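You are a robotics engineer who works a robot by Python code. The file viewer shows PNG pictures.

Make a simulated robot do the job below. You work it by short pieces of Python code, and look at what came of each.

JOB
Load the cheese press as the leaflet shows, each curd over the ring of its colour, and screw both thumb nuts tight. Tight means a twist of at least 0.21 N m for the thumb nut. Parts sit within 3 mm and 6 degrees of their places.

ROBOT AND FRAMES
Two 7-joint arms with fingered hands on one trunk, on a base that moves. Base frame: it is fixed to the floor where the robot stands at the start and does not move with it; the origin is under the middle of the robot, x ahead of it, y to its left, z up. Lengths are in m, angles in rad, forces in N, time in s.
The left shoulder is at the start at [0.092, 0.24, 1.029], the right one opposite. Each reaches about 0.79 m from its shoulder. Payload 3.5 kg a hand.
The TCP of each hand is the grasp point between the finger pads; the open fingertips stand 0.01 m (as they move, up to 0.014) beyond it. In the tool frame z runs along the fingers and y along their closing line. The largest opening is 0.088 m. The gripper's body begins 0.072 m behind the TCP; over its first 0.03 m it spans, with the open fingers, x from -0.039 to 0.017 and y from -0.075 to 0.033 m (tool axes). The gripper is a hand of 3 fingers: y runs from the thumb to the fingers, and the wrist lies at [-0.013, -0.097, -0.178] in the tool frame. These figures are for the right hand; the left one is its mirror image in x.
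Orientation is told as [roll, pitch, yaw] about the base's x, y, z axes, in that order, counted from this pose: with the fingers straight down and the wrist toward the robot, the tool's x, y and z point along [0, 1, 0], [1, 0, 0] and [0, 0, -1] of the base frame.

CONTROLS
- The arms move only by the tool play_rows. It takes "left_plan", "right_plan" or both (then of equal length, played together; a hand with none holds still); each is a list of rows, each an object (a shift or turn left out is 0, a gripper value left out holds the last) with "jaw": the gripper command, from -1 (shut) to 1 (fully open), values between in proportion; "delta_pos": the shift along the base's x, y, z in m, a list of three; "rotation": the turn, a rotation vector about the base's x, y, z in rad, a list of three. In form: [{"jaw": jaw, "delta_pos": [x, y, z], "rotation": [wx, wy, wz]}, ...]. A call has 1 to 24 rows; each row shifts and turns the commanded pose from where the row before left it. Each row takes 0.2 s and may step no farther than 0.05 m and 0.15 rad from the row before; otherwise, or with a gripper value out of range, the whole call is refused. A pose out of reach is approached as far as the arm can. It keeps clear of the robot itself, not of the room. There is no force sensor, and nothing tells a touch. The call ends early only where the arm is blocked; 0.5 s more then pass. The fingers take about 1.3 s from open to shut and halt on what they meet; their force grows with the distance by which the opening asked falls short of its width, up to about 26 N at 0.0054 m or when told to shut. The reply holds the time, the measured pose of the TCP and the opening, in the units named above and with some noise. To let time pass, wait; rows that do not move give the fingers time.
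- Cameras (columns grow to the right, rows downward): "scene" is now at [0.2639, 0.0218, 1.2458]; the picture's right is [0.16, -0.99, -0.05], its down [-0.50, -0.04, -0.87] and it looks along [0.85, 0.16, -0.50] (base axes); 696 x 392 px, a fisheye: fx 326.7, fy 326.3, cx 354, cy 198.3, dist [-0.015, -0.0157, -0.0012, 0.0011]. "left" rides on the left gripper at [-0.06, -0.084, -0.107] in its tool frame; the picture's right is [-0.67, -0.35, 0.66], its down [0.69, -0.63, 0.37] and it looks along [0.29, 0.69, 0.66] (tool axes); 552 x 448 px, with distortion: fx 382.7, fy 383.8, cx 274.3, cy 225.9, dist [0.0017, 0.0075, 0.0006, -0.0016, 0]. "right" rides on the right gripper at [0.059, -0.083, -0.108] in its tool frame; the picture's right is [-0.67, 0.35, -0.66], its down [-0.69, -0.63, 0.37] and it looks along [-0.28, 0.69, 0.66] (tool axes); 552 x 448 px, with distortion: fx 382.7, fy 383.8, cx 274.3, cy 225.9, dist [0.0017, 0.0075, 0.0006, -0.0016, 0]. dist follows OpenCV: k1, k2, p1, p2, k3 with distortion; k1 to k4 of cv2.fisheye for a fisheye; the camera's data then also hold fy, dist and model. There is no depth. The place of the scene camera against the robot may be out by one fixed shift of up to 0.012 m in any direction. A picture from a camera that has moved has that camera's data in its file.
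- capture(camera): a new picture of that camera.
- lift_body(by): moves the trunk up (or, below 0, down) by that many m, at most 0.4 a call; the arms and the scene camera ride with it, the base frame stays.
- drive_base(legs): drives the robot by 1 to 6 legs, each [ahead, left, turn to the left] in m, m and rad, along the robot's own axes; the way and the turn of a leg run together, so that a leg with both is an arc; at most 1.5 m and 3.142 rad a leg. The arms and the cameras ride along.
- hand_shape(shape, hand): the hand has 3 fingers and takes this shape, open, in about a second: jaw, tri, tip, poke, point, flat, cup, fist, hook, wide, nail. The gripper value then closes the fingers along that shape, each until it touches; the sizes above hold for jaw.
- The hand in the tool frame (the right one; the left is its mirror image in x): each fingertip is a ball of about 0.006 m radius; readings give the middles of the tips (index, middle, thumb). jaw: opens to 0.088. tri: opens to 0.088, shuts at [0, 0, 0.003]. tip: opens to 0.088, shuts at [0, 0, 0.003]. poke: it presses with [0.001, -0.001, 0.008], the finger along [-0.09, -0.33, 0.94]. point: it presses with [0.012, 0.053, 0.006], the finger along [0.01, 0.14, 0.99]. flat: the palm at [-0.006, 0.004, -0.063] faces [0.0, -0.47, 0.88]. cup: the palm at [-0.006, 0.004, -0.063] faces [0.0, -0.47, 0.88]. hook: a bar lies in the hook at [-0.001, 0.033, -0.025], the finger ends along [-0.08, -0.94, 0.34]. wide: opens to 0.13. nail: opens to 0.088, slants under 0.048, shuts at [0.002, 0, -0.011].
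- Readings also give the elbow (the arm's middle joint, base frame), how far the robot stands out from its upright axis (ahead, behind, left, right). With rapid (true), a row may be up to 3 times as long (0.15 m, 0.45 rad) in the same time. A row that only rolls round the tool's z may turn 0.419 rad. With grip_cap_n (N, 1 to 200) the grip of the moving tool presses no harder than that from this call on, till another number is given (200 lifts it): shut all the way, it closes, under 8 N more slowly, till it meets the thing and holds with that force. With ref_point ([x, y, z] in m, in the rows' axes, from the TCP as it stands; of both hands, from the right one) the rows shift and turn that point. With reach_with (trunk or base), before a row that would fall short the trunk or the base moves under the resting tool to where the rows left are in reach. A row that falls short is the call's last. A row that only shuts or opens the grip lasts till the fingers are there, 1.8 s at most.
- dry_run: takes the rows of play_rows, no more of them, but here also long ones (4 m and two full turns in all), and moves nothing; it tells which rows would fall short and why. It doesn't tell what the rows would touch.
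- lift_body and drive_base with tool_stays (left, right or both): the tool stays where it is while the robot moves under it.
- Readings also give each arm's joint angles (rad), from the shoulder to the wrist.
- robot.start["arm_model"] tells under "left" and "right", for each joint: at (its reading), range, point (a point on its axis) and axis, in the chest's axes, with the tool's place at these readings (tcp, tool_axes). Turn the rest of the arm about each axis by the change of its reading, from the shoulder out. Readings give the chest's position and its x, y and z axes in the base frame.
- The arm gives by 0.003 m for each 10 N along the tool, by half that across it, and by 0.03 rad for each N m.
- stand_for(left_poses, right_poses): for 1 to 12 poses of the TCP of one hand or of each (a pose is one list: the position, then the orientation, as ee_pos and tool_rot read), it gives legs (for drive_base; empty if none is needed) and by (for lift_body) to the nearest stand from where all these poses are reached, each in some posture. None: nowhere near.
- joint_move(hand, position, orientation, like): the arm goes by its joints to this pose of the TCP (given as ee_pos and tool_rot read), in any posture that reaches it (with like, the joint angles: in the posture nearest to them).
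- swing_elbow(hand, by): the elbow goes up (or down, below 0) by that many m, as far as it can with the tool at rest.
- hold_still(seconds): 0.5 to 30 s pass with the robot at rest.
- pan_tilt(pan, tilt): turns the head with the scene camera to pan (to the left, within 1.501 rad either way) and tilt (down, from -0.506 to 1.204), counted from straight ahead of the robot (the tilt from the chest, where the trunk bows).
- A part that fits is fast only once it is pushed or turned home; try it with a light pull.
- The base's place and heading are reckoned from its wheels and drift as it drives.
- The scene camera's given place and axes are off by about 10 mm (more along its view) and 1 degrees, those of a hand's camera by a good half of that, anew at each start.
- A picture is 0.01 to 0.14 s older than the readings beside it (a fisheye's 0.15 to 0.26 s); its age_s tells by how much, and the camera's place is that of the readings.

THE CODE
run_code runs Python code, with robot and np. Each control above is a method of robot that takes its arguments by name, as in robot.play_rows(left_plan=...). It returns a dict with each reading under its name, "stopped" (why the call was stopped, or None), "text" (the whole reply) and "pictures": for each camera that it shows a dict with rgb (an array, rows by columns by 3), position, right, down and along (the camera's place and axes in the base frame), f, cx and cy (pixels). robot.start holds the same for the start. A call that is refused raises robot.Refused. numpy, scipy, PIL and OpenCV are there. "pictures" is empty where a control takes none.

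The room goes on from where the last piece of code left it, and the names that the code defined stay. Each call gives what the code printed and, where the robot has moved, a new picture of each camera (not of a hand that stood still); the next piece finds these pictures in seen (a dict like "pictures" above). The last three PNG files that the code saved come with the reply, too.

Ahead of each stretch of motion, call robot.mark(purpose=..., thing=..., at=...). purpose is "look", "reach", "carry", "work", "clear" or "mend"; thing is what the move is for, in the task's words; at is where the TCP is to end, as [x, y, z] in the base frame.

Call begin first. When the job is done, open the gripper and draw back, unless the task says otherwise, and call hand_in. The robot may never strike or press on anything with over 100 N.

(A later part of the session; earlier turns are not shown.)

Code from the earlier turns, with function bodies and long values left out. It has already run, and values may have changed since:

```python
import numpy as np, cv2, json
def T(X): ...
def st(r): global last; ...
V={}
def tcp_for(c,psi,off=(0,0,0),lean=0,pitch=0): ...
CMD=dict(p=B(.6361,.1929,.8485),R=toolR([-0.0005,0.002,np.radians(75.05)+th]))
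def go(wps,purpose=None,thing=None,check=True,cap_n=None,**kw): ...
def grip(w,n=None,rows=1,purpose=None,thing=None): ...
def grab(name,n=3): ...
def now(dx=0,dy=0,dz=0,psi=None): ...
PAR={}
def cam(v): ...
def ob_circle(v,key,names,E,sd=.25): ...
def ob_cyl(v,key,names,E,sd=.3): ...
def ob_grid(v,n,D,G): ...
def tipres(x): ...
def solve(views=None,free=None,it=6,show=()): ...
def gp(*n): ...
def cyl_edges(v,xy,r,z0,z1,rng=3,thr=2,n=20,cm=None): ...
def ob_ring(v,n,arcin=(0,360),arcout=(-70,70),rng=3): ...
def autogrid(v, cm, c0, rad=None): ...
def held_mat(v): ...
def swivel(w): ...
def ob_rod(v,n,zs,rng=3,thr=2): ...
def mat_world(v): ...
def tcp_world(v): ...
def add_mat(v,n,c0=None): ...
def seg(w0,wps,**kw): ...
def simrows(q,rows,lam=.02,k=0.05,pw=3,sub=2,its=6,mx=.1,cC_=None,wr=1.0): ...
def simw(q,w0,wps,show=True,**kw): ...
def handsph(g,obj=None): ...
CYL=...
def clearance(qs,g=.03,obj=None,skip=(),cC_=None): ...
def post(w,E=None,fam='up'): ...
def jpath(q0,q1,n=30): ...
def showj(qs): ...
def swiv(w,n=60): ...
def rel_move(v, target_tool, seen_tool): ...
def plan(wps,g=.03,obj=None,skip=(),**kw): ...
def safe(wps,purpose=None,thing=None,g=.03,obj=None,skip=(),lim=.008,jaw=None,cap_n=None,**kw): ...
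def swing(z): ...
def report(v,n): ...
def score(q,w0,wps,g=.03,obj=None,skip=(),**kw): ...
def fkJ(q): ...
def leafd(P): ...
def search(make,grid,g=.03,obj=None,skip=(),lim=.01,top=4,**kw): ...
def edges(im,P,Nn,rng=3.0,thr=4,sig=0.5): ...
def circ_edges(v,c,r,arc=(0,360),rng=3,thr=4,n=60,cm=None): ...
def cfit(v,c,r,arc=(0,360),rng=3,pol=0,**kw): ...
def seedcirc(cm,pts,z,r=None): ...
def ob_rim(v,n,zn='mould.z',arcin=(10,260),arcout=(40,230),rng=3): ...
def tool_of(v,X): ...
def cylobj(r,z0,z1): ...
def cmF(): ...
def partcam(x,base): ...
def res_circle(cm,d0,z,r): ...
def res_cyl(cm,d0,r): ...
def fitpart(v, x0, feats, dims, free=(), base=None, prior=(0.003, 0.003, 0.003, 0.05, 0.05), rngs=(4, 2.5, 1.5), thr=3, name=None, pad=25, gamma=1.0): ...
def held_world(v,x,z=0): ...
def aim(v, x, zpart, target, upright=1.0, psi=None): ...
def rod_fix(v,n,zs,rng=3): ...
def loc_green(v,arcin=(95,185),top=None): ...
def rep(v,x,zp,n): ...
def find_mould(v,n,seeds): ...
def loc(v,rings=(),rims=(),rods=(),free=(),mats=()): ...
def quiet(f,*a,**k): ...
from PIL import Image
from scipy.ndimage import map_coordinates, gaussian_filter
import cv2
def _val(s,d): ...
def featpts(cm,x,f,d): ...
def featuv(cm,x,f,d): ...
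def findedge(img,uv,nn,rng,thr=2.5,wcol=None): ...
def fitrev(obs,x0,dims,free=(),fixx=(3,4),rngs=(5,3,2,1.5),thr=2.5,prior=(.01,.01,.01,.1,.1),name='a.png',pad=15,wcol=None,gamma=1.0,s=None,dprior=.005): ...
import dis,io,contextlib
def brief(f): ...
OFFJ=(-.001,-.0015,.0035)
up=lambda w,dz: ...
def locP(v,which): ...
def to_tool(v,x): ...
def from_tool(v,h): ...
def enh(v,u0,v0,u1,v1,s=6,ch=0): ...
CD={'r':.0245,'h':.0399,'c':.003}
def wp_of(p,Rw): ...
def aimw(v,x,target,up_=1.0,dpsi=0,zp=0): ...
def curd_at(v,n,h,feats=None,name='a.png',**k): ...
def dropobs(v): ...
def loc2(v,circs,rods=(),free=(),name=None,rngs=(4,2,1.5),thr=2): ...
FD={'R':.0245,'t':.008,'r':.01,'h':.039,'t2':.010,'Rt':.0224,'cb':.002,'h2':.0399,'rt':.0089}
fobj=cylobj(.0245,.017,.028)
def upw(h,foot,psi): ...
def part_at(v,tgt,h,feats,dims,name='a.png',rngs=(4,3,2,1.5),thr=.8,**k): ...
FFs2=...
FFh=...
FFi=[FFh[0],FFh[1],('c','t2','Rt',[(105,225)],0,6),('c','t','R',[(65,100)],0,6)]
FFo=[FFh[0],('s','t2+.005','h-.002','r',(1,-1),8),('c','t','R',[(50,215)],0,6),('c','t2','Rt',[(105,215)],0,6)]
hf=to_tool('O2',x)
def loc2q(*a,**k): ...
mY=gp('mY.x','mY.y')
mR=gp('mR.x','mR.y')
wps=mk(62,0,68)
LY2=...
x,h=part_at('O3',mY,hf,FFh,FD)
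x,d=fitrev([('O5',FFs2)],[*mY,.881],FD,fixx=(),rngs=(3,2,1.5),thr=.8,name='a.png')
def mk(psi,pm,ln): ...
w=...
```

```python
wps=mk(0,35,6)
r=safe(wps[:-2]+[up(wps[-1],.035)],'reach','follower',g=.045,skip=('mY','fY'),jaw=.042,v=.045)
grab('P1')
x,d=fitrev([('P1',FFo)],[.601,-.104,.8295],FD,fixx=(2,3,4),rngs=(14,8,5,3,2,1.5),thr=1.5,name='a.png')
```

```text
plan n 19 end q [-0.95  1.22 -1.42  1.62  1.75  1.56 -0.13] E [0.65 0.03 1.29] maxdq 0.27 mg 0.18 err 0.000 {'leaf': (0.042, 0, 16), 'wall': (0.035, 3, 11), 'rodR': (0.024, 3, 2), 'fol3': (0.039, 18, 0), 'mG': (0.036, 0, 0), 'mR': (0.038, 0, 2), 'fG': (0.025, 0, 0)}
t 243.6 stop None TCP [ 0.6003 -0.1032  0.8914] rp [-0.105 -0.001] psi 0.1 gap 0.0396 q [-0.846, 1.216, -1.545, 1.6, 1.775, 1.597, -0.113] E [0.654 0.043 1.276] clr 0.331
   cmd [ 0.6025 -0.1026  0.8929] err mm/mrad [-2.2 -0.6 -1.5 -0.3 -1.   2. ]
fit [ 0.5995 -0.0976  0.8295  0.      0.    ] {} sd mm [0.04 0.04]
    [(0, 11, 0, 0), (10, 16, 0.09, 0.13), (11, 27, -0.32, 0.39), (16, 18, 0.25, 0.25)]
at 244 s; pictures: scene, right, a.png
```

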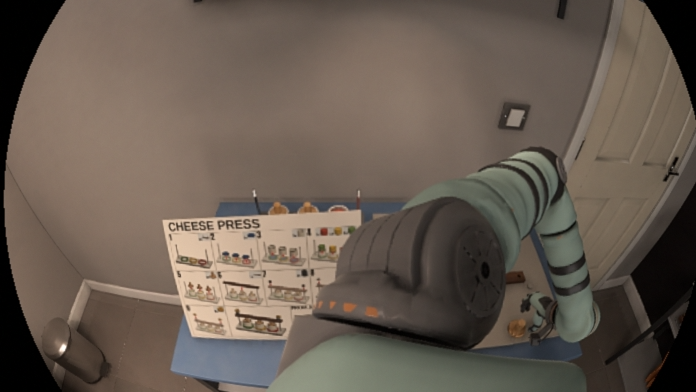

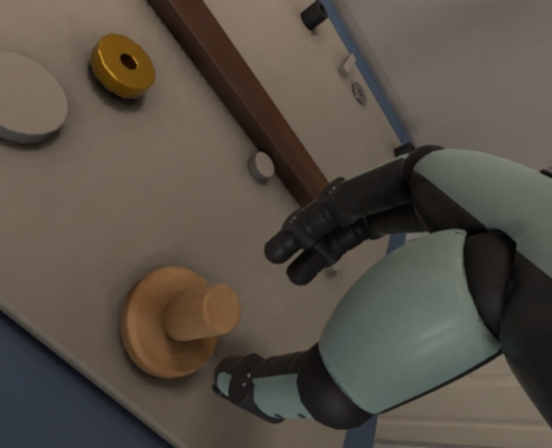

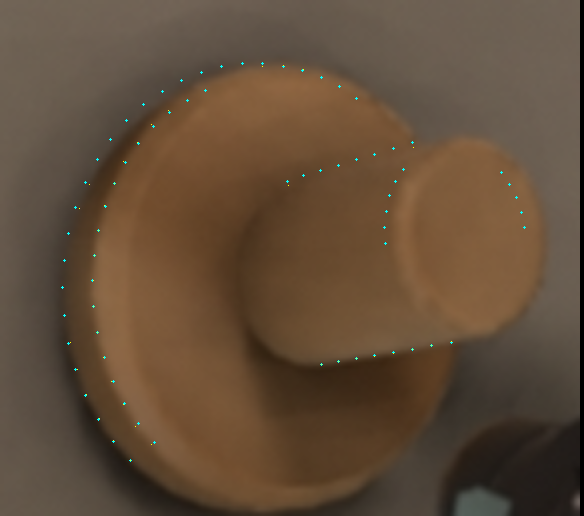

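```python
FFsil=[('c','h2','rt',[(-35,35)],0,8),('s','t2+.008','h-.002','r',(1,-1),8),('c','t','R',[(45,95),(270,315)],0,6)]
x,d=fitrev([('P1',FFsil)],[.602,-.099,.8295],FD,fixx=(2,3,4),rngs=(8,5,3),thr=1.5,name=None)
x,d=fitrev([('P1',FFo+FFsil[2:])],x,FD,fixx=(2,3,4),rngs=(2,1.5),thr=1.,name='b.png')
print(tcp_world('P1')[0]-T(CMD['p']))
assert abs(x[0]-.602)<.004 and abs(x[1]+.099)<.004
wg=tcp_for((x[0],x[1],.8545),0,(-.0015,-.002,.0035),6,0); wg=(wg[0]+.001,wg[1]+.0005,wg[2])+wg[3:]
r=safe([up(wg,.024),wg],'reach','follower',g=.042,skip=('fol3',),v=.02)
grab('P2')
x,d=fitrev([('P2',FFo)],x,FD,fixx=(3,4),rngs=(4,3,2,1.5),thr=1.,name='a.png')
print(tool_of('P2',x[:3]+[0,0,.025]))
```

```text
fit [ 0.6014 -0.0997  0.8295  0.      0.    ] {} sd mm [0.07 0.07]
    [(8, 8, 0.08, 0.37), (10, 16, -0.08, 0.11), (15, 15, -0.38, 0.39)]
fit [ 0.6015 -0.1     0.8295  0.      0.    ] {} sd mm [0.04 0.04]
    [(9, 11, -0.39, 0.39), (12, 16, -0.25, 0.3), (27, 27, -0.2, 0.2), (10, 18, 0.5, 0.62), (15, 15, -0.35, 0.35)]
[-0.0015 -0.0007 -0.0009]
plan n 3 end q [-0.79  1.14 -1.54  1.5   1.84  1.53 -0.1 ] E [0.64 0.04 1.25] maxdq 0.05 mg 0.32 err 0.000 {'table': (0.015, 2, 0)}
t 244.7 stop None TCP [ 0.6031 -0.0998  0.857 ] rp [-0.104 -0.001] psi 0.1 gap 0.0396 q [-0.799, 1.14, -1.529, 1.499, 1.834, 1.522, -0.098] E [0.641 0.046 1.253] clr 0.322
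   cmd [ 0.6045 -0.0976  0.8578] err mm/mrad [-1.5 -2.2 -0.8  0.7 -1.   2. ]
fit [ 0.602  -0.0998  0.8291  0.      0.    ] {} sd mm [0.08 0.07 0.12]
    [(10, 11, -0.07, 0.07), (14, 16, 0.08, 0.17), (27, 27, 0.06, 0.15), (12, 18, -0.64, 1.0)]
[-0.0005 -0.0013  0.0029]
at 245 s; pictures: scene, right, b.png, a.png
```

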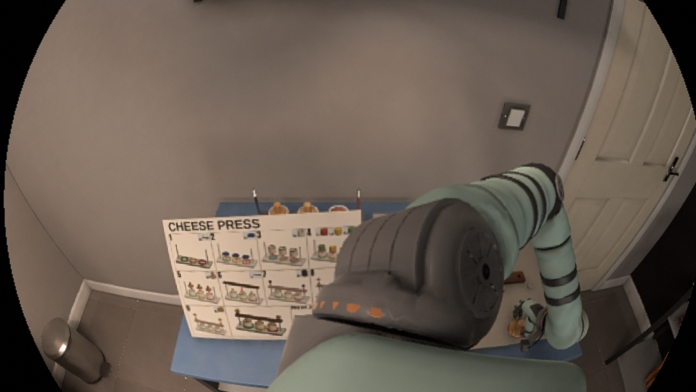

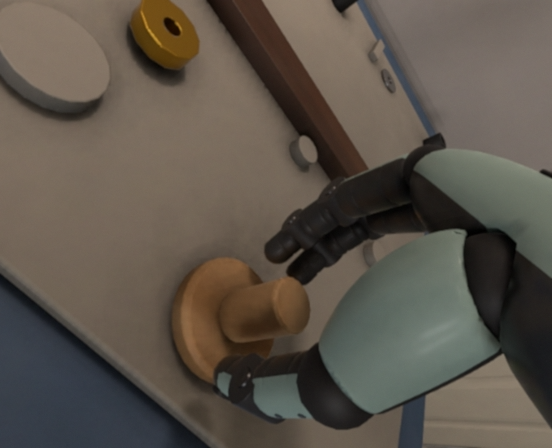

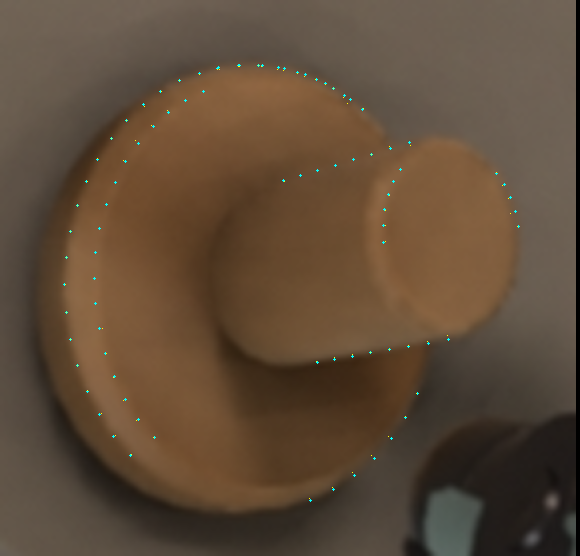

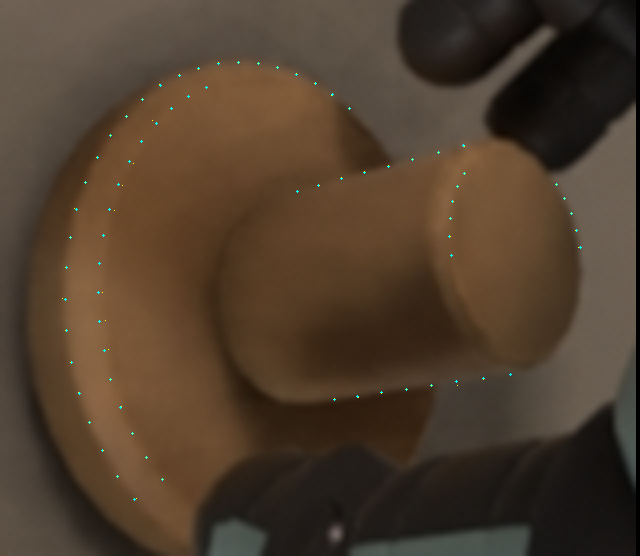

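```python
xs=x.copy(); CYL.pop('fol3',None)
grip(0,10,purpose='reach',thing='follower')
r=go([now(0,0,.018)],'carry','follower',v=.008)
grab('P3'); print(last['right_fingertips'])
x,d=fitrev([('P3',FFh)],xs[:3]+[0,0,.018],FD,fixx=(),rngs=(6,4,3,2,1.5),thr=1.,name='a.png')
hf=to_tool('P3',x); print(hf)
def mk(psi,pt,pm,ln):
    wt=upw(hf,(mR[0]+.0008,mR[1]+.0005,.8965),psi)
    return [now(0,0,.05),(.80,.05,.99,35,6,0),(.975,.23,1.024,pm,ln,pt),(.978,.335,1.024,pm,ln,pt),up(wt,.045),wt]
search(mk,[(50,55,60),(0,-4,-7),(60,68),(6,9)],g=.018,obj=fobj,skip=('mR',),top=6,v=.04)
```

```text
t 246.2 stop None TCP [ 0.6031 -0.0996  0.857 ] rp [-0.105 -0.001] psi 0.1 gap 0.0105 q [-0.798, 1.141, -1.529, 1.499, 1.836, 1.522, -0.098] E [0.641 0.046 1.253] clr 0.322
   cmd [ 0.6045 -0.0976  0.8578] err mm/mrad [-1.4 -2.  -0.8 -0.3 -1.   2. ]
[[0.0049, 0.0086, 0.0038], [-0.0099, 0.0101, 0.0045], [-0.0003, -0.0169, 0.0029]]
t 247.3 stop None TCP [ 0.6032 -0.1012  0.8771] rp [-0.105 -0.001] psi 0.1 gap 0.0104 q [-0.826, 1.189, -1.529, 1.564, 1.806, 1.555, -0.112] E [0.646 0.044 1.264] clr 0.327
   cmd [ 0.6045 -0.0976  0.8758] err mm/mrad [-1.3 -3.5  1.3 -0.3 -1.   2. ]
[[0.0049, 0.0086, 0.0038], [-0.0101, 0.0101, 0.0034], [-0.0011, -0.0159, 0.0037]]
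fit [ 0.5995 -0.1014  0.8482 -0.0522  0.066 ] {} sd mm [0.14 0.15 0.23 4.33 5.61]
    [(5, 11, -0.12, 0.29), (4, 8, 0.1, 0.19), (5, 11, 0.06, 0.5), (8, 20, 0.84, 0.96), (11, 21, -0.06, 0.58)]
(array([ 0.0015, -0.004 ,  0.028 ]), array([-0.0537,  0.0655, -0.9964]))
0.36 (50, -7, 60, 9) 0.16 0.27 [-0.15  1.68 -1.02  1.37  1.51  0.28  0.3   0.75  0.19  1.34] {'leaf': (0.041, 17, 16), 'table': (0.036, 0, 34), 'rodR': (0.015, 19, 10), 'mY': (0.035, 19, 35)}
0.36 (50, -4, 60, 9) 0.19 0.27 [-0.17  1.68 -1.    1.37  1.51  0.27  0.3   0.75  0.19  1.34] {'leaf': (0.042, 17, 16), 'table': (0.036, 0, 34), 'rodR': (0.015, 19, 10), 'mY': (0.035, 19, 35)}
0.39 (50, -4, 68, 9) 0.25 0.27 [-0.17  1.68 -0.99  1.37  1.51  0.27  0.3   0.75  0.19  1.34] {'leaf': (0.042, 18, 16), 'table': (0.036, 0, 34), 'rodR': (0.015, 20, 10), 'mY': (0.035, 20, 35)}
0.42 (50, -7, 68, 9) 0.2 0.27 [-0.15  1.68 -1.03  1.37  1.52  0.28  0.3   0.75  0.19  1.34] {'leaf': (0.041, 18, 16), 'table': (0.036, 0, 34), 'rodR': (0.014, 15, 41), 'mY': (0.035, 20, 35)}
0.42 (50, -7, 60, 6) 0.22 0.27 [-0.15  1.68 -1.02  1.37  1.51  0.28  0.3   0.75  0.19  1.34] {'leaf': (0.042, 17, 16), 'wall': (0.044, 15, 6), 'table': (0.036, 0, 34), 'rodR': (0.014, 15, 41), 'mY': (0.035, 19, 35)}
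0.44 (50, -4, 60, 6) 0.3 0.27 [-0.18  1.68 -0.99  1.37  1.51  0.27  0.3   0.75  0.19  1.34] {'leaf': (0.043, 17, 16), 'wall': (0.043, 15, 6), 'table': (0.036, 0, 34), 'rodR': (0.015, 19, 10), 'mY': (0.035, 19, 35)}
at 247 s; pictures: scene, right, a.png
```

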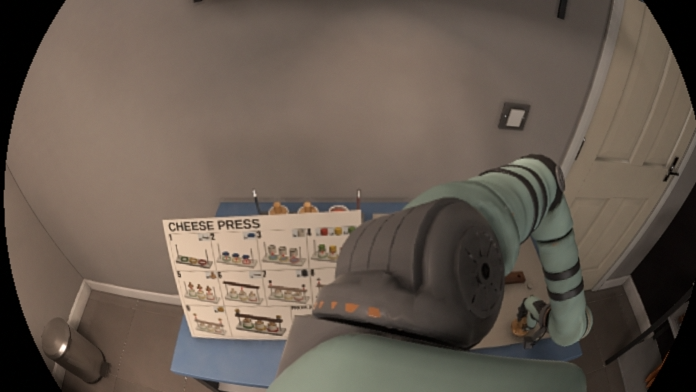

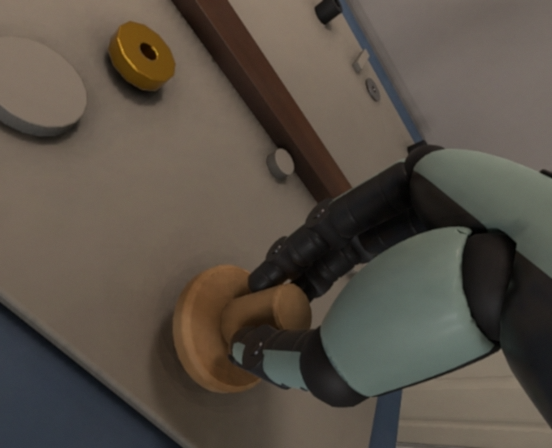

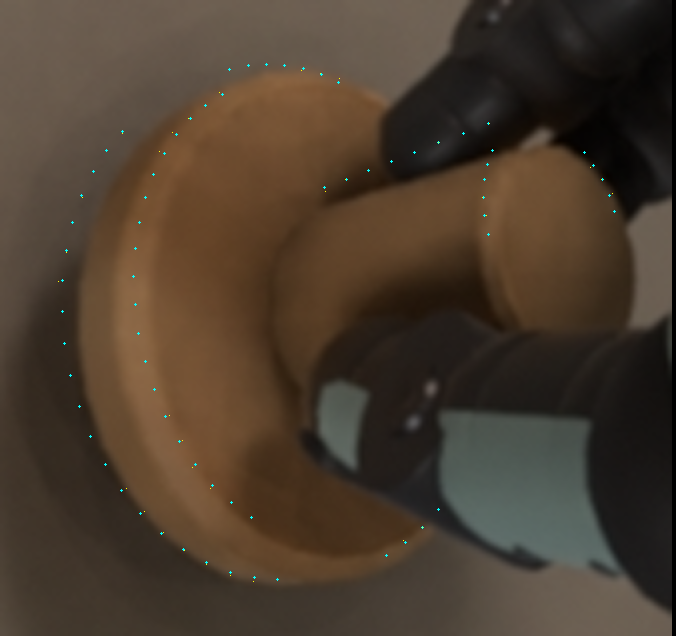

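```python
def fitq(v,feats,x,d,cm=None,thr=.8):
    img=gaussian_filter(V[v]['rgb'].astype(float),(.5,.5,0)); cm=cm or cam(v); s=[]
    for f in feats:
        uv,nn=featuv(cm,x,f,d); e,ok=findedge(img,uv,nn,2,thr); s.append(np.mean(ok*np.exp(-(((e-uv)*nn).sum(1)/.6)**2)))
    return float(np.mean(s))
def fitms(v,feats,x0,d,n=14,sp=(.0015,.0015,.001,.03,.03),name='a.png',fixx=(),thr=.8,**k):
    rg=np.random.default_rng(1); best=None; x0=np.r_[x0,np.zeros(5-len(x0))]; sp=np.array(sp)*[i not in fixx for i in range(5)]
    for i in range(n):
        with contextlib.redirect_stdout(io.StringIO()):
            x,_=fitrev([(v,feats)],x0+(i>0)*rg.normal(size=5)*sp,d,fixx=fixx,rngs=(4,3,2,1.5),thr=thr,name=None,**k)
        q=fitq(v,feats,x,d,thr=thr)
        if best is None or q>best[0]: best=(q,x)
    x,_=fitrev([(v,feats)],best[1],d,fixx=fixx,rngs=(1.5,),thr=thr,name=name,**k); print('   q %.2f'%best[0])
    return x
x=fitms('P3',FFh,[.600,-.103,.848,0,0],FD)
hf=to_tool('P3',x); print(hf)
search(mk,[(50,55),(-4,-7),(60,),(9,)],g=.018,obj=fobj,skip=('mR',),top=6,v=.04)
```

```text
fit [ 0.6003 -0.1032  0.8483 -0.0236  0.0081] {} sd mm [0.08 0.08 0.14 2.77 4.22]
    [(11, 11, -0.08, 0.29), (8, 8, -0.22, 0.22), (10, 11, -0.04, 0.2), (20, 20, 0.12, 0.28), (21, 21, -0.09, 0.17)]
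   q 0.74
(array([-0.0004, -0.0032,  0.0281]), array([-0.0823,  0.0076, -0.9966]))
0.36 (50, -4, 60, 9) 0.2 0.27 [-0.16  1.68 -0.96  1.38  1.6   0.15  0.25  0.75  0.19  1.34] {'leaf': (0.042, 17, 16), 'table': (0.036, 0, 34), 'rodR': (0.015, 15, 41), 'mY': (0.034, 19, 35), 'fY': (0.042, 19, 3)}
0.36 (50, -7, 60, 9) 0.17 0.27 [-0.13  1.69 -1.    1.38  1.6   0.16  0.25  0.75  0.19  1.34] {'leaf': (0.042, 18, 16), 'table': (0.035, 0, 34), 'rodR': (0.015, 15, 34), 'mY': (0.034, 20, 35), 'fY': (0.042, 20, 3)}
0.42 (55, -7, 60, 9) 0.19 0.27 [-0.12  1.68 -1.03  1.35  1.15  0.21  0.6   0.75  0.19  1.34] {'leaf': (0.043, 17, 16), 'table': (0.035, 0, 34), 'rodR': (0.014, 15, 41), 'mY': (0.034, 19, 35), 'fY': (0.041, 19, 3)}
0.42 (55, -4, 60, 9) 0.16 0.27 [-0.14  1.68 -1.    1.35  1.13  0.21  0.62  0.75  0.19  1.34] {'leaf': (0.044, 17, 16), 'table': (0.035, 0, 34), 'rodR': (0.014, 15, 41), 'mY': (0.034, 19, 35), 'fY': (0.041, 19, 3)}
at 247 s; pictures: a.png
```

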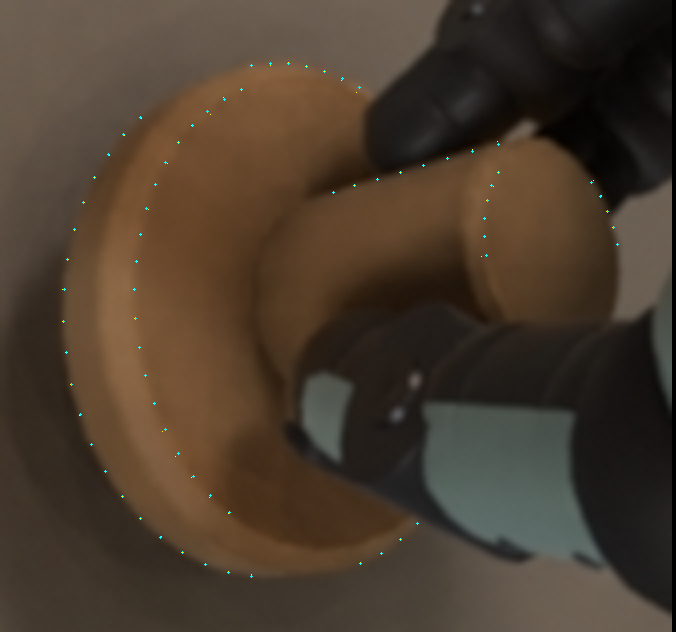

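```python
wps=mk(50,-6,60,9)
r=safe(wps,'carry','follower',g=.018,obj=fobj,skip=('mR',),v=.04)
grab('P4')
LR2=dict(circs=[('red','ro',[(100,255)]),('yel','ro',[(100,250)]),('mY','mo',[(-20,20),(100,110)]),('mR','mi',[(110,250)])])
loc2q('P4',**LR2,name='b.png')
def part_at(v,tgt,h,feats,dims,name='a.png',**k):
    x=fitms(v,feats,from_tool(v,h),dims,name=name,**k)
    hh=to_tool(v,x)
    print(v,'off mm',np.round((x[:2]-np.array(tgt))*1e3,2),'foot z',round(x[2],4),'axis (dx,dy)',np.round([x[4],-x[3]],4),'tool',hh, 'tcp-cmd',np.round((tcp_world(v)[0]-T(CMD['p']))*1e3,1))
    return x,hh
x,h=part_at('P4',mR,hf,FFh,FD)
```

```text
plan n 21 end q [-0.14  1.69 -0.99  1.38  1.6   0.16  0.25] E [0.75 0.19 1.34] maxdq 0.17 mg 0.27 err 0.000 {'leaf': (0.042, 18, 16), 'table': (0.035, 0, 34), 'rodR': (0.015, 15, 34), 'mY': (0.034, 20, 35), 'fY': (0.042, 20, 3)}
t 252.1 stop None TCP [0.9565 0.3451 0.9241] rp [-0.084 -0.011] psi 50.1 gap 0.0102 q [-0.222, 1.674, -0.887, 1.389, 1.686, 0.143, 0.15] E [0.749 0.19  1.34 ] clr 0.111
   cmd [0.9558 0.3452 0.9245] err mm/mrad [ 0.7 -0.  -0.4  1.6 -3.4  1.3]
P4 [('redro', 24, 38, 0.04), ('yelro', 37, 37, 0.38), ('mYmo', 7, 13, 0.34), ('mRmi', 33, 35, -0.18)] poor: [('P4', 'mYmo', 2.1)]
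fit [ 0.9565  0.3401  0.8956 -0.0648 -0.0348] {} sd mm [0.09 0.04 0.15 2.33 3.26]
    [(11, 11, 0.21, 0.22), (8, 8, 0.12, 0.13), (11, 11, -0.16, 0.2), (19, 20, -0.12, 0.14), (21, 21, 0.05, 0.09)]
   q 0.83
P4 off mm [ 1.3  -0.62] foot z 0.8956 axis (dx,dy) [-0.0348  0.0648] tool (array([-0.0023, -0.0041,  0.028 ]), array([-0.0169,  0.0384, -0.9991])) tcp-cmd [-0.5  0.8 -1.2]
at 252 s; pictures: scene, right, b.png, a.png
```

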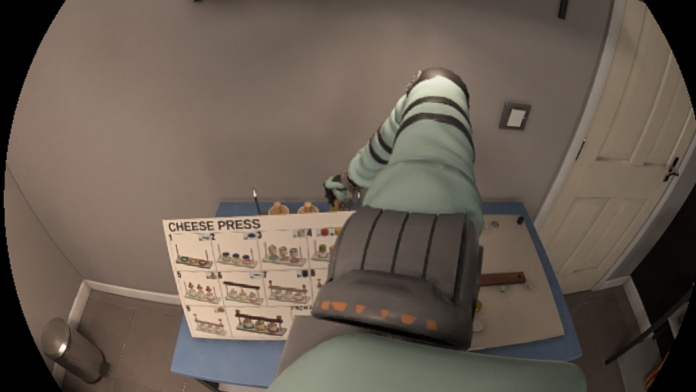

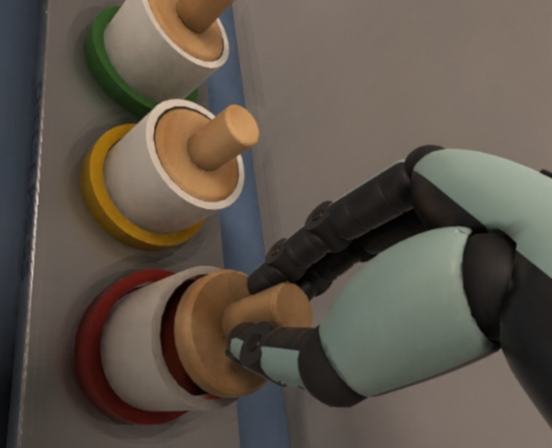

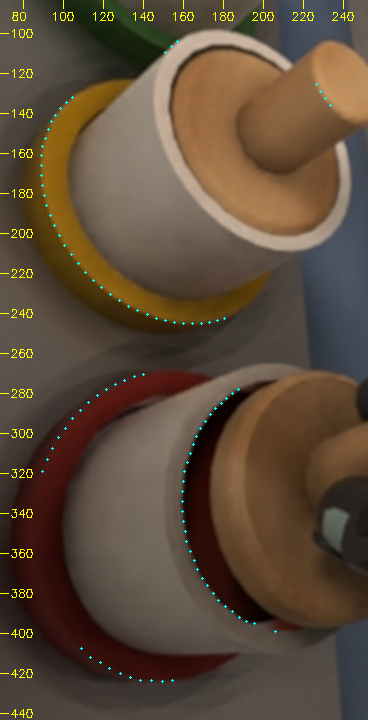

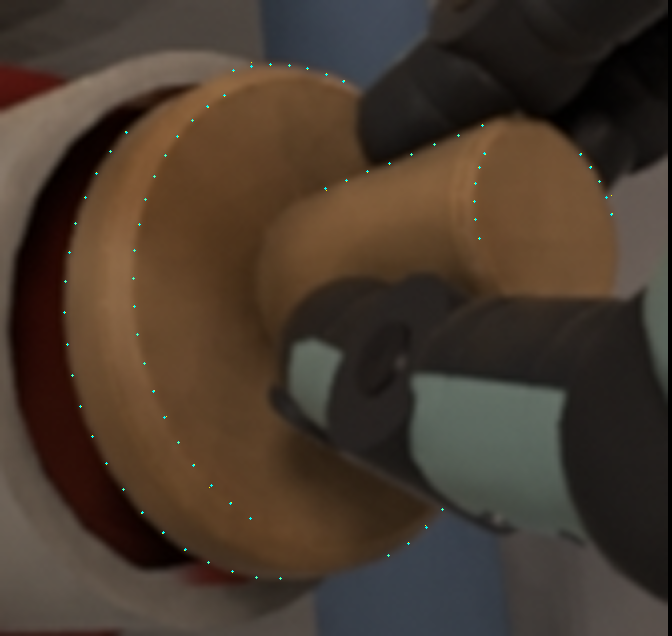

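```python
def crop(v,u0,v0,u1,v1,s,g=.7):
    return cv2.resize((255*(np.clip(V[v]['rgb'][v0:v1,u0:u1],0,255)/255.)**g).astype(np.uint8),None,fx=s,fy=s,interpolation=cv2.INTER_CUBIC)
Image.fromarray(np.hstack([crop('K11',75,235,215,425,4),crop('K12',75,235,215,425,4),crop('P4',65,250,205,440,4)])).save('a.png')
for v in ['K3','K11','K12','P4']:
    # mould wall silhouettes and rim against the ring in the same picture
    xr_,d=fitrev([(v,[('c',0,.036,[(75,125),(235,270)],0,4)])],[*gp('red.x','red.y'),PAR['ring.z']],{},fixx=(2,3,4),rngs=(3,2,1.5),name=None)
    xm_,d=fitrev([(v,[('s',.012,.036,.0289,(1,-1),10),('c',.0482,.0251,[(110,230)],0,4)])],[*mR,.842],{},fixx=(2,3,4),rngs=(5,3,2,1.5),name=None)
    print(v,'mould - ring mm',np.round((xm_-xr_)[:2]*1e3,2))
```

```text
fit [0.9567 0.3422 0.8487 0.     0.    ] {} sd mm [0.13 0.07]
    [(18, 20, -0.45, 0.47)]
fit [0.956  0.3429 0.842  0.     0.    ] {} sd mm [0.03 0.03]
    [(20, 20, -0.1, 0.21), (30, 30, -0.01, 0.1)]
K3 mould - ring mm [-0.7   0.69]
fit [0.9567 0.3421 0.8487 0.     0.    ] {} sd mm [0.09 0.04]
    [(20, 20, -0.17, 0.2)]
fit [0.9559 0.3428 0.842  0.     0.    ] {} sd mm [0.03 0.03]
    [(19, 20, 0.02, 0.2), (28, 30, -0.03, 0.08)]
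K11 mould - ring mm [-0.76  0.66]
fit [0.9566 0.3422 0.8487 0.     0.    ] {} sd mm [0.1  0.05]
    [(20, 20, -0.17, 0.45)]
fit [0.9552 0.3407 0.842  0.     0.    ] {} sd mm [0.03 0.03]
    [(17, 20, -0.04, 0.12), (30, 30, 0.01, 0.11)]
K12 mould - ring mm [-1.35 -1.47]
fit [0.9566 0.3423 0.8487 0.     0.    ] {} sd mm [0.13 0.06]
    [(20, 20, -0.29, 0.32)]
fit [0.9553 0.3406 0.842  0.     0.    ] {} sd mm [0.03 0.03]
    [(20, 20, -0.06, 0.13), (30, 30, -0.04, 0.13)]
P4 mould - ring mm [-1.31 -1.64]
at 252 s; pictures: a.png
```

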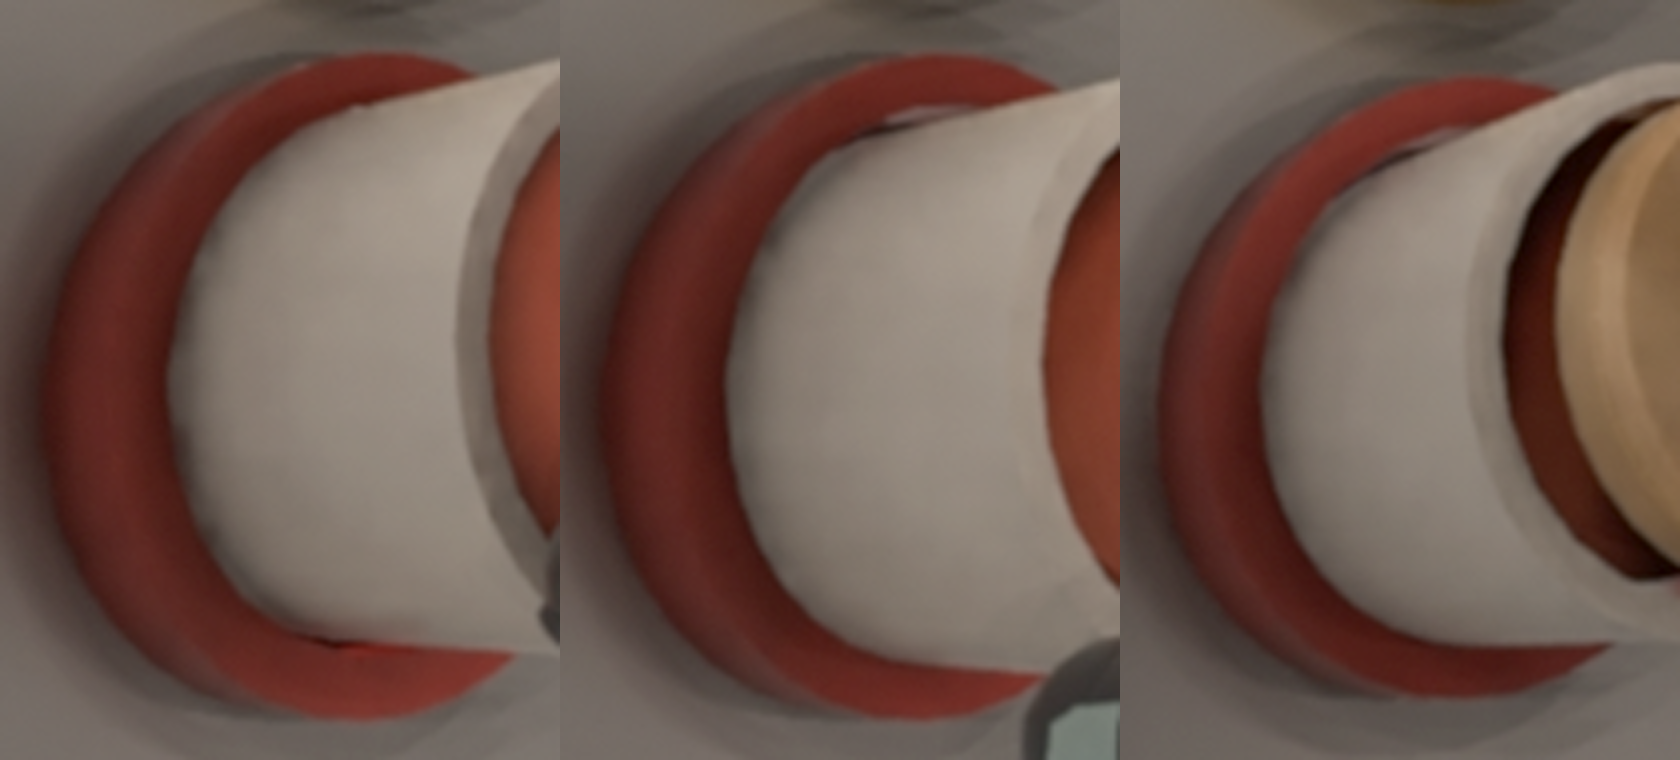

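```python
for v,n,m,col in [('K12','red','mR',(1,-.8,-.3)),('L6','yel','mY',(.5,.5,-1)),('M8','green','mG',(-.3,1,-.8))]:
    c=gp(n+'.x',n+'.y')
    xc,d=fitrev([(v,[('c','h','r-c',[(-55,55)],0,5)])],[*c,.842],CD,fixx=(2,3,4),rngs=(4,3,2,1.5),name=dict(red='a.png',yel='b.png',green='c.png')[n],pad=50,s=5,wcol=col,thr=.5,gamma=.7)
    xm_,d=fitrev([(v,[('c',.0482,.0251,[(-60,230)],0,4)])],[*gp(m+'.x',m+'.y'),.842],{},fixx=(2,3,4),rngs=(4,3,2,1.5),name=None)
    print(v,n,'curd-ring',np.round((xc[:2]-c)*1e3,2),'mould-ring',np.round((xm_[:2]-c)*1e3,2))
for m,n in [('matR','red'),('matY','yel'),('matG','green')]:
    try: print(m,(gp(m+'.x',m+'.y')-gp(n+'.x',n+'.y'))*1e3)
    except Exception as e: print(e)
```

```text
fit [0.9559 0.3416 0.842  0.     0.    ] {} sd mm [0.06 0.1 ]
    [(22, 22, -0.0, 0.14)]
fit [0.9552 0.3407 0.842  0.     0.    ] {} sd mm [0.03 0.03]
    [(69, 72, -0.04, 0.1)]
K12 red curd-ring [-0.55 -0.53] mould-ring [-1.24 -1.43]
fit [0.9568 0.4263 0.842  0.     0.    ] {} sd mm [0.07 0.11]
    [(22, 22, 0.03, 0.19)]
fit [0.9565 0.4261 0.842  0.     0.    ] {} sd mm [0.03 0.03]
    [(68, 72, 0.01, 0.09)]
L6 yel curd-ring [-0.05 -0.81] mould-ring [-0.37 -0.97]
fit [0.9559 0.5105 0.842  0.     0.    ] {} sd mm [0.07 0.12]
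    [(22, 22, 0.02, 0.26)]
fit [0.9561 0.5112 0.842  0.     0.    ] {} sd mm [0.03 0.03]
    [(70, 72, -0.15, 0.18)]
M8 green curd-ring [-1.17 -1.52] mould-ring [-0.98 -0.85]
matR [-0.0351 -0.4621]
matY [-0.2747 -0.3332]
matG [-0.0543  0.6041]
at 252 s; pictures: a.png, b.png, c.png
```

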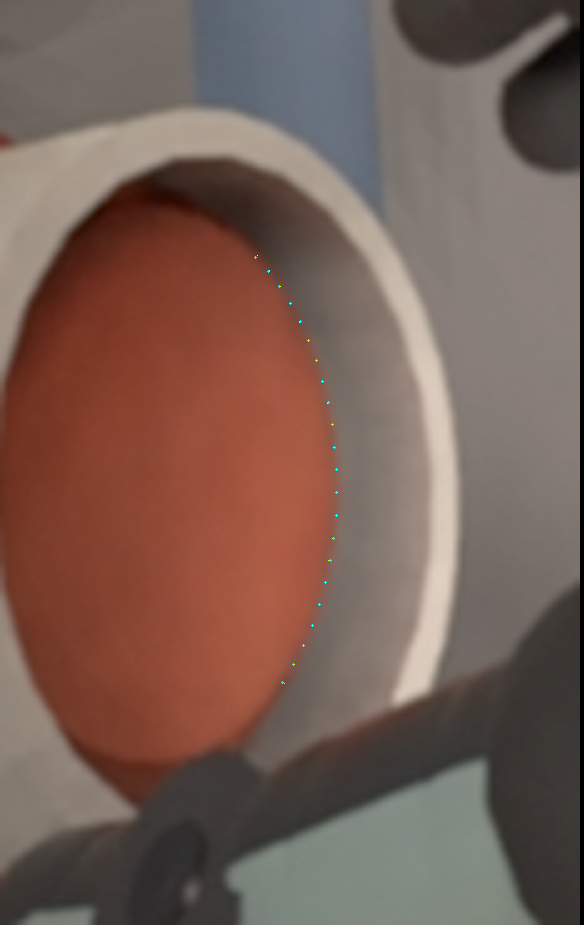

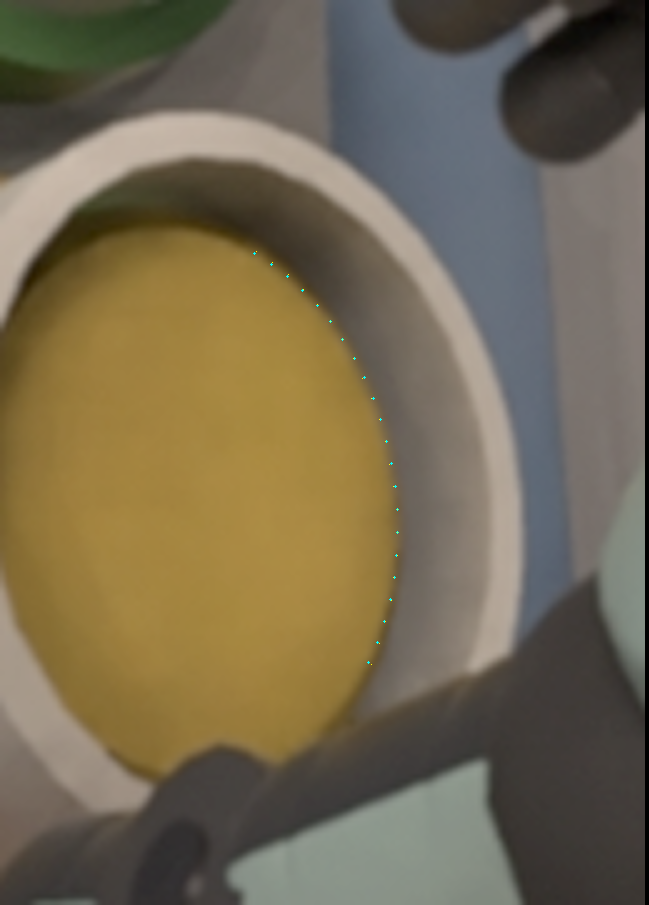

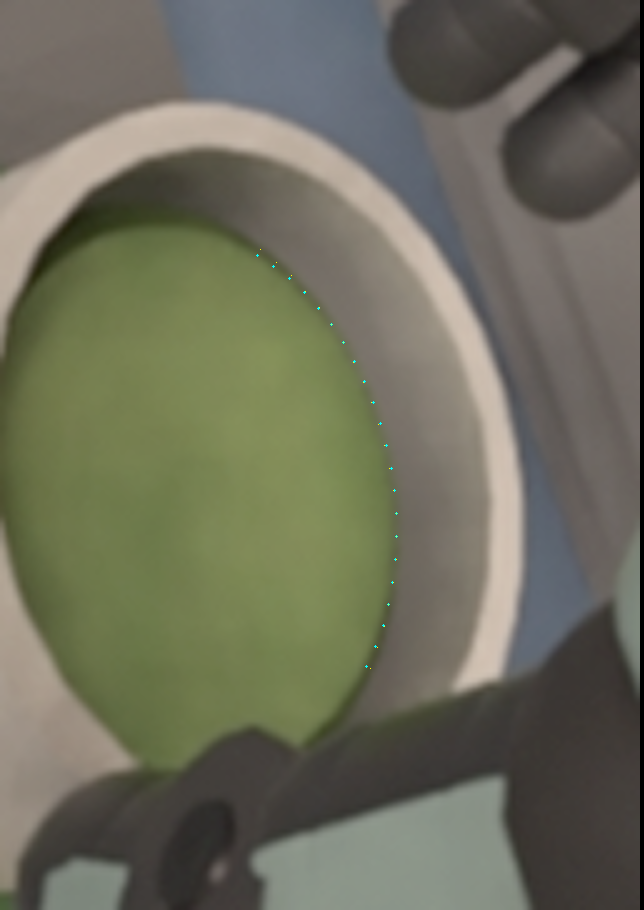

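```python
rc=gp('red.x','red.y')
w=aimw('P4',x,[*(mR+.3*(rc-mR)),.8925],up_=.75); print(w)
_=plan([w,up(w,-.0105)],g=.018,skip=('mR',))
r=go([w],'carry','follower',v=.003,w=.02,blend=0,ease=False)
grab('P5'); LR2['circs']=[('red','ro',[(100,255)]),('yel','ro',[(100,250)]),('mR','mi',[(110,250)])]
loc2q('P5',**LR2)
x,h=part_at('P5',mR,h,FFh,FD)
```

```text
(0.9556441119547591, 0.34486850527162305, 0.9217352533743303, 49.947783485648614, 1.7860547619689817, -1.6048574019333197)
plan n 1 end q [-0.18  1.63 -0.95  1.32  1.3   0.21  0.52] E [0.75 0.18 1.32] maxdq 0.38 mg 0.94 err 0.000 {'rodR': (0.013, 0, 10), 'mY': (0.03, 0, 0), 'fY': (0.041, 0, 3)}
t 253.7 stop None TCP [0.954  0.3447 0.9208] rp [-0.033 -0.029] psi 49.7 gap 0.0098 q [-0.202, 1.665, -0.934, 1.361, 1.37, 0.209, 0.473] E [0.748 0.188 1.335] clr 0.112
   cmd [0.9556 0.3449 0.9217] err mm/mrad [-1.6 -0.1 -0.9 -0.4 -2.  -3.8]
P5 [('redro', 26, 38, 0.29), ('yelro', 37, 37, 0.16), ('mRmi', 34, 35, -0.23)] poor: [('P5', 'pose', 1.6)]
fit [ 0.9537  0.3403  0.8925 -0.0027  0.0371] {} sd mm [0.08 0.05 0.13 2.21 3.27]
    [(11, 11, 0.03, 0.09), (8, 8, 0.04, 0.24), (9, 11, 0.01, 0.16), (19, 20, -0.07, 0.11), (19, 21, 0.07, 0.1)]
   q 0.80
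P5 off mm [-1.48 -0.37] foot z 0.8925 axis (dx,dy) [0.0371 0.0027] tool (array([-0.0015, -0.0044,  0.028 ]), array([-0.0624,  0.0588, -0.9963])) tcp-cmd [-1.6 -0.3 -1.2]
at 254 s; pictures: scene, a.png
```

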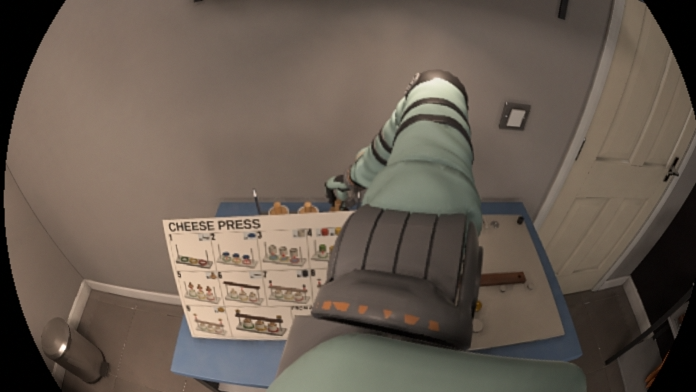

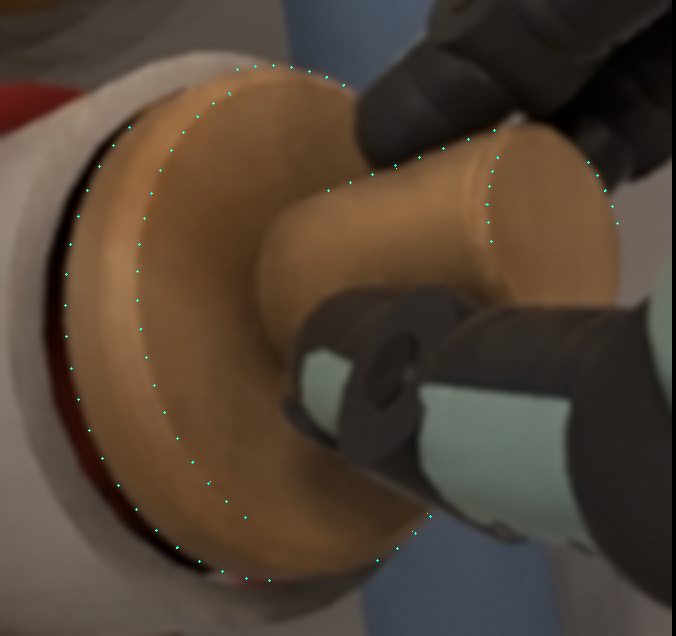

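```python
r=go([now(.0016,.0006,-.0006),now(.0016,.0006,-.006),now(.0025,.0018,-.0098)],'carry','follower',v=.003,blend=0,ease=False)
grab('P6')
loc2q('P6',circs=[('red','ro',[(100,255)]),('yel','ro',[(100,250)]),('mY','mi',[(60,300)])])
x,h=part_at('P6',rc,h,FFi,FD,prior=(.002,.002,.002,.05,.05))
def mould_off(v,n,m):
    c=gp(n+'.x',n+'.y')
    xr_,d=fitrev([(v,[('c',0,.036,[(75,125),(235,270)],0,4)])],[*c,PAR['ring.z']],{},fixx=(2,3,4),rngs=(3,2,1.5),name=None)
    xm_,d=fitrev([(v,[('s',.012,.036,.0289,(1,-1),10),('c',.0482,.0289,[(100,120),(215,235)],0,4)])],[*gp(m+'.x',m+'.y'),.842],{},fixx=(2,3,4),rngs=(5,3,2,1.5),name='b.png')
    print(v,'mould - ring mm',np.round((xm_-xr_)[:2]*1e3,2))
mould_off('P6','red','mR')
```

```text
t 254.9 stop None TCP [0.9567 0.3462 0.9118] rp [-0.033 -0.03 ] psi 49.7 gap 0.0105 q [-0.162, 1.63, -0.962, 1.319, 1.3, 0.204, 0.531] E [0.749 0.19  1.328] clr 0.110
   cmd [0.9581 0.3467 0.9119] err mm/mrad [-1.4 -0.4 -0.1  0.3 -2.7 -3.8]
P6 [('redro', 35, 38, -0.03), ('yelro', 35, 37, -0.12), ('mYmi', 60, 60, 0.29)]
fit [ 0.9575  0.3413  0.8849 -0.0116  0.0167] {} sd mm [0.13 0.09 0.19 3.28 4.27]
    [(11, 11, -0.03, 0.06), (8, 8, 0.01, 0.11), (18, 20, -0.01, 0.09), (3, 5, 0.11, 0.19)]
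   q 0.77
P6 off mm [ 1.06 -0.82] foot z 0.8849 axis (dx,dy) [0.0167 0.0116] tool (array([-0.0027, -0.0041,  0.0277]), array([-0.0389,  0.0476, -0.9981])) tcp-cmd [-1.2 -0.5  0.7]
fit [0.9563 0.342  0.8487 0.     0.    ] {} sd mm [0.12 0.05]
    [(20, 20, -0.02, 0.12)]
fit [0.9569 0.341  0.842  0.     0.    ] {} sd mm [0.11 0.03]
    [(20, 20, 0.03, 0.08), (5, 10, 0.21, 0.32)]
P6 mould - ring mm [ 0.63 -1.07]
at 255 s; pictures: scene, right, a.png, b.png
```

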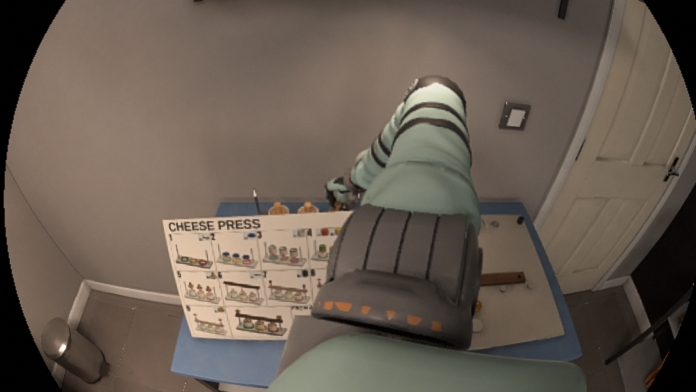

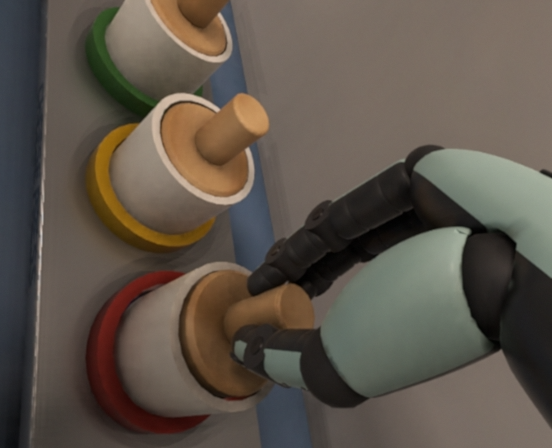

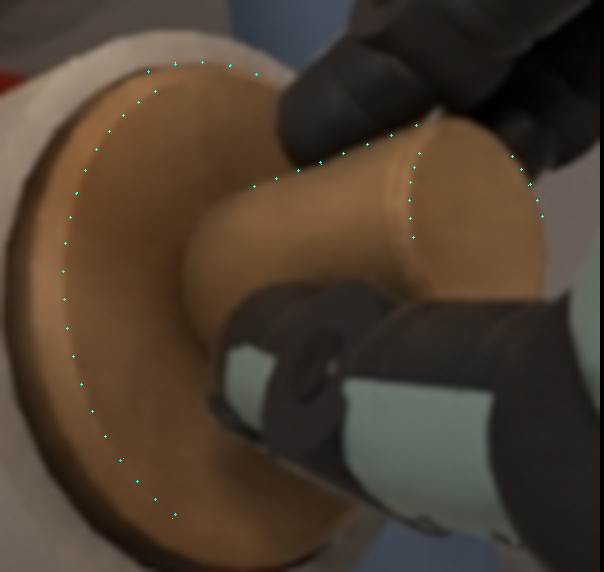

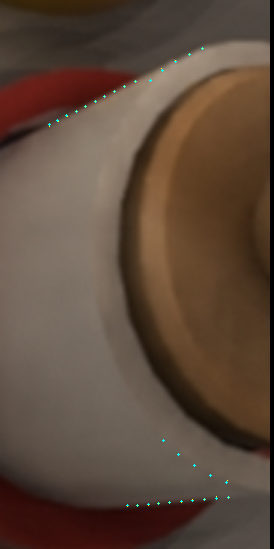

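```python
r=go([now(-.0006,.0004,-.0026)],'carry','follower',v=.003,blend=0,ease=False)
grip(.04,200,purpose='clear',thing='follower')
grab('P7')
LR3=dict(circs=[('red','ro',[(100,255)]),('yel','ro',[(100,250)]),('mY','mi',[(60,300)])])
loc2q('P7',**LR3)
x=fitms('P7',FFs2,[*rc,.881],FD,sp=(.001,.001,.001,.01,.01))
print((x[:2]-rc)*1e3)
mould_off('P7','red','mR')
CYL['fR']=(*x[:2],.923,.01)
```

```text
t 255.4 stop None TCP [0.9584 0.3463 0.9102] rp [-0.033 -0.03 ] psi 49.7 gap 0.0105 q [-0.161, 1.623, -0.962, 1.314, 1.299, 0.202, 0.529] E [0.752 0.191 1.324] clr 0.110
   cmd [0.9575 0.3471 0.9093] err mm/mrad [ 0.9 -0.8  0.9  0.3 -2.7 -3.8]
t 257.0 stop None TCP [0.9587 0.3461 0.9103] rp [-0.036 -0.03 ] psi 49.7 gap 0.0391 q [-0.161, 1.623, -0.962, 1.314, 1.3, 0.202, 0.529] E [0.752 0.191 1.324] clr 0.110
   cmd [0.9575 0.3471 0.9093] err mm/mrad [ 1.1 -1.   1.  -1.6 -5.  -3.9]
[[0.0055, 0.0256, 0.0026], [-0.0103, 0.0257, 0.004], [0.0001, -0.026, 0.0028]]
P7 [('redro', 33, 38, -0.08), ('yelro', 37, 37, -0.1), ('mYmi', 60, 60, 0.3)]
fit [ 0.9578  0.3418  0.8827  0.0031 -0.0023] {} sd mm [0.12 0.07 0.14 2.24 2.77]
    [(19, 22, -0.04, 0.14), (16, 16, 0.04, 0.15), (17, 19, -0.0, 0.11), (4, 5, 0.23, 0.23), (6, 6, 0.11, 0.44)]
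   q 0.67
[ 1.3422 -0.2804]
fit [0.9562 0.342  0.8487 0.     0.    ] {} sd mm [0.12 0.05]
    [(20, 20, -0.02, 0.17)]
fit [0.9567 0.3409 0.842  0.     0.    ] {} sd mm [0.11 0.04]
    [(20, 20, -0.01, 0.15), (4, 10, 0.09, 0.09)]
P7 mould - ring mm [ 0.48 -1.13]
at 257 s; pictures: scene, right, a.png, b.png
```

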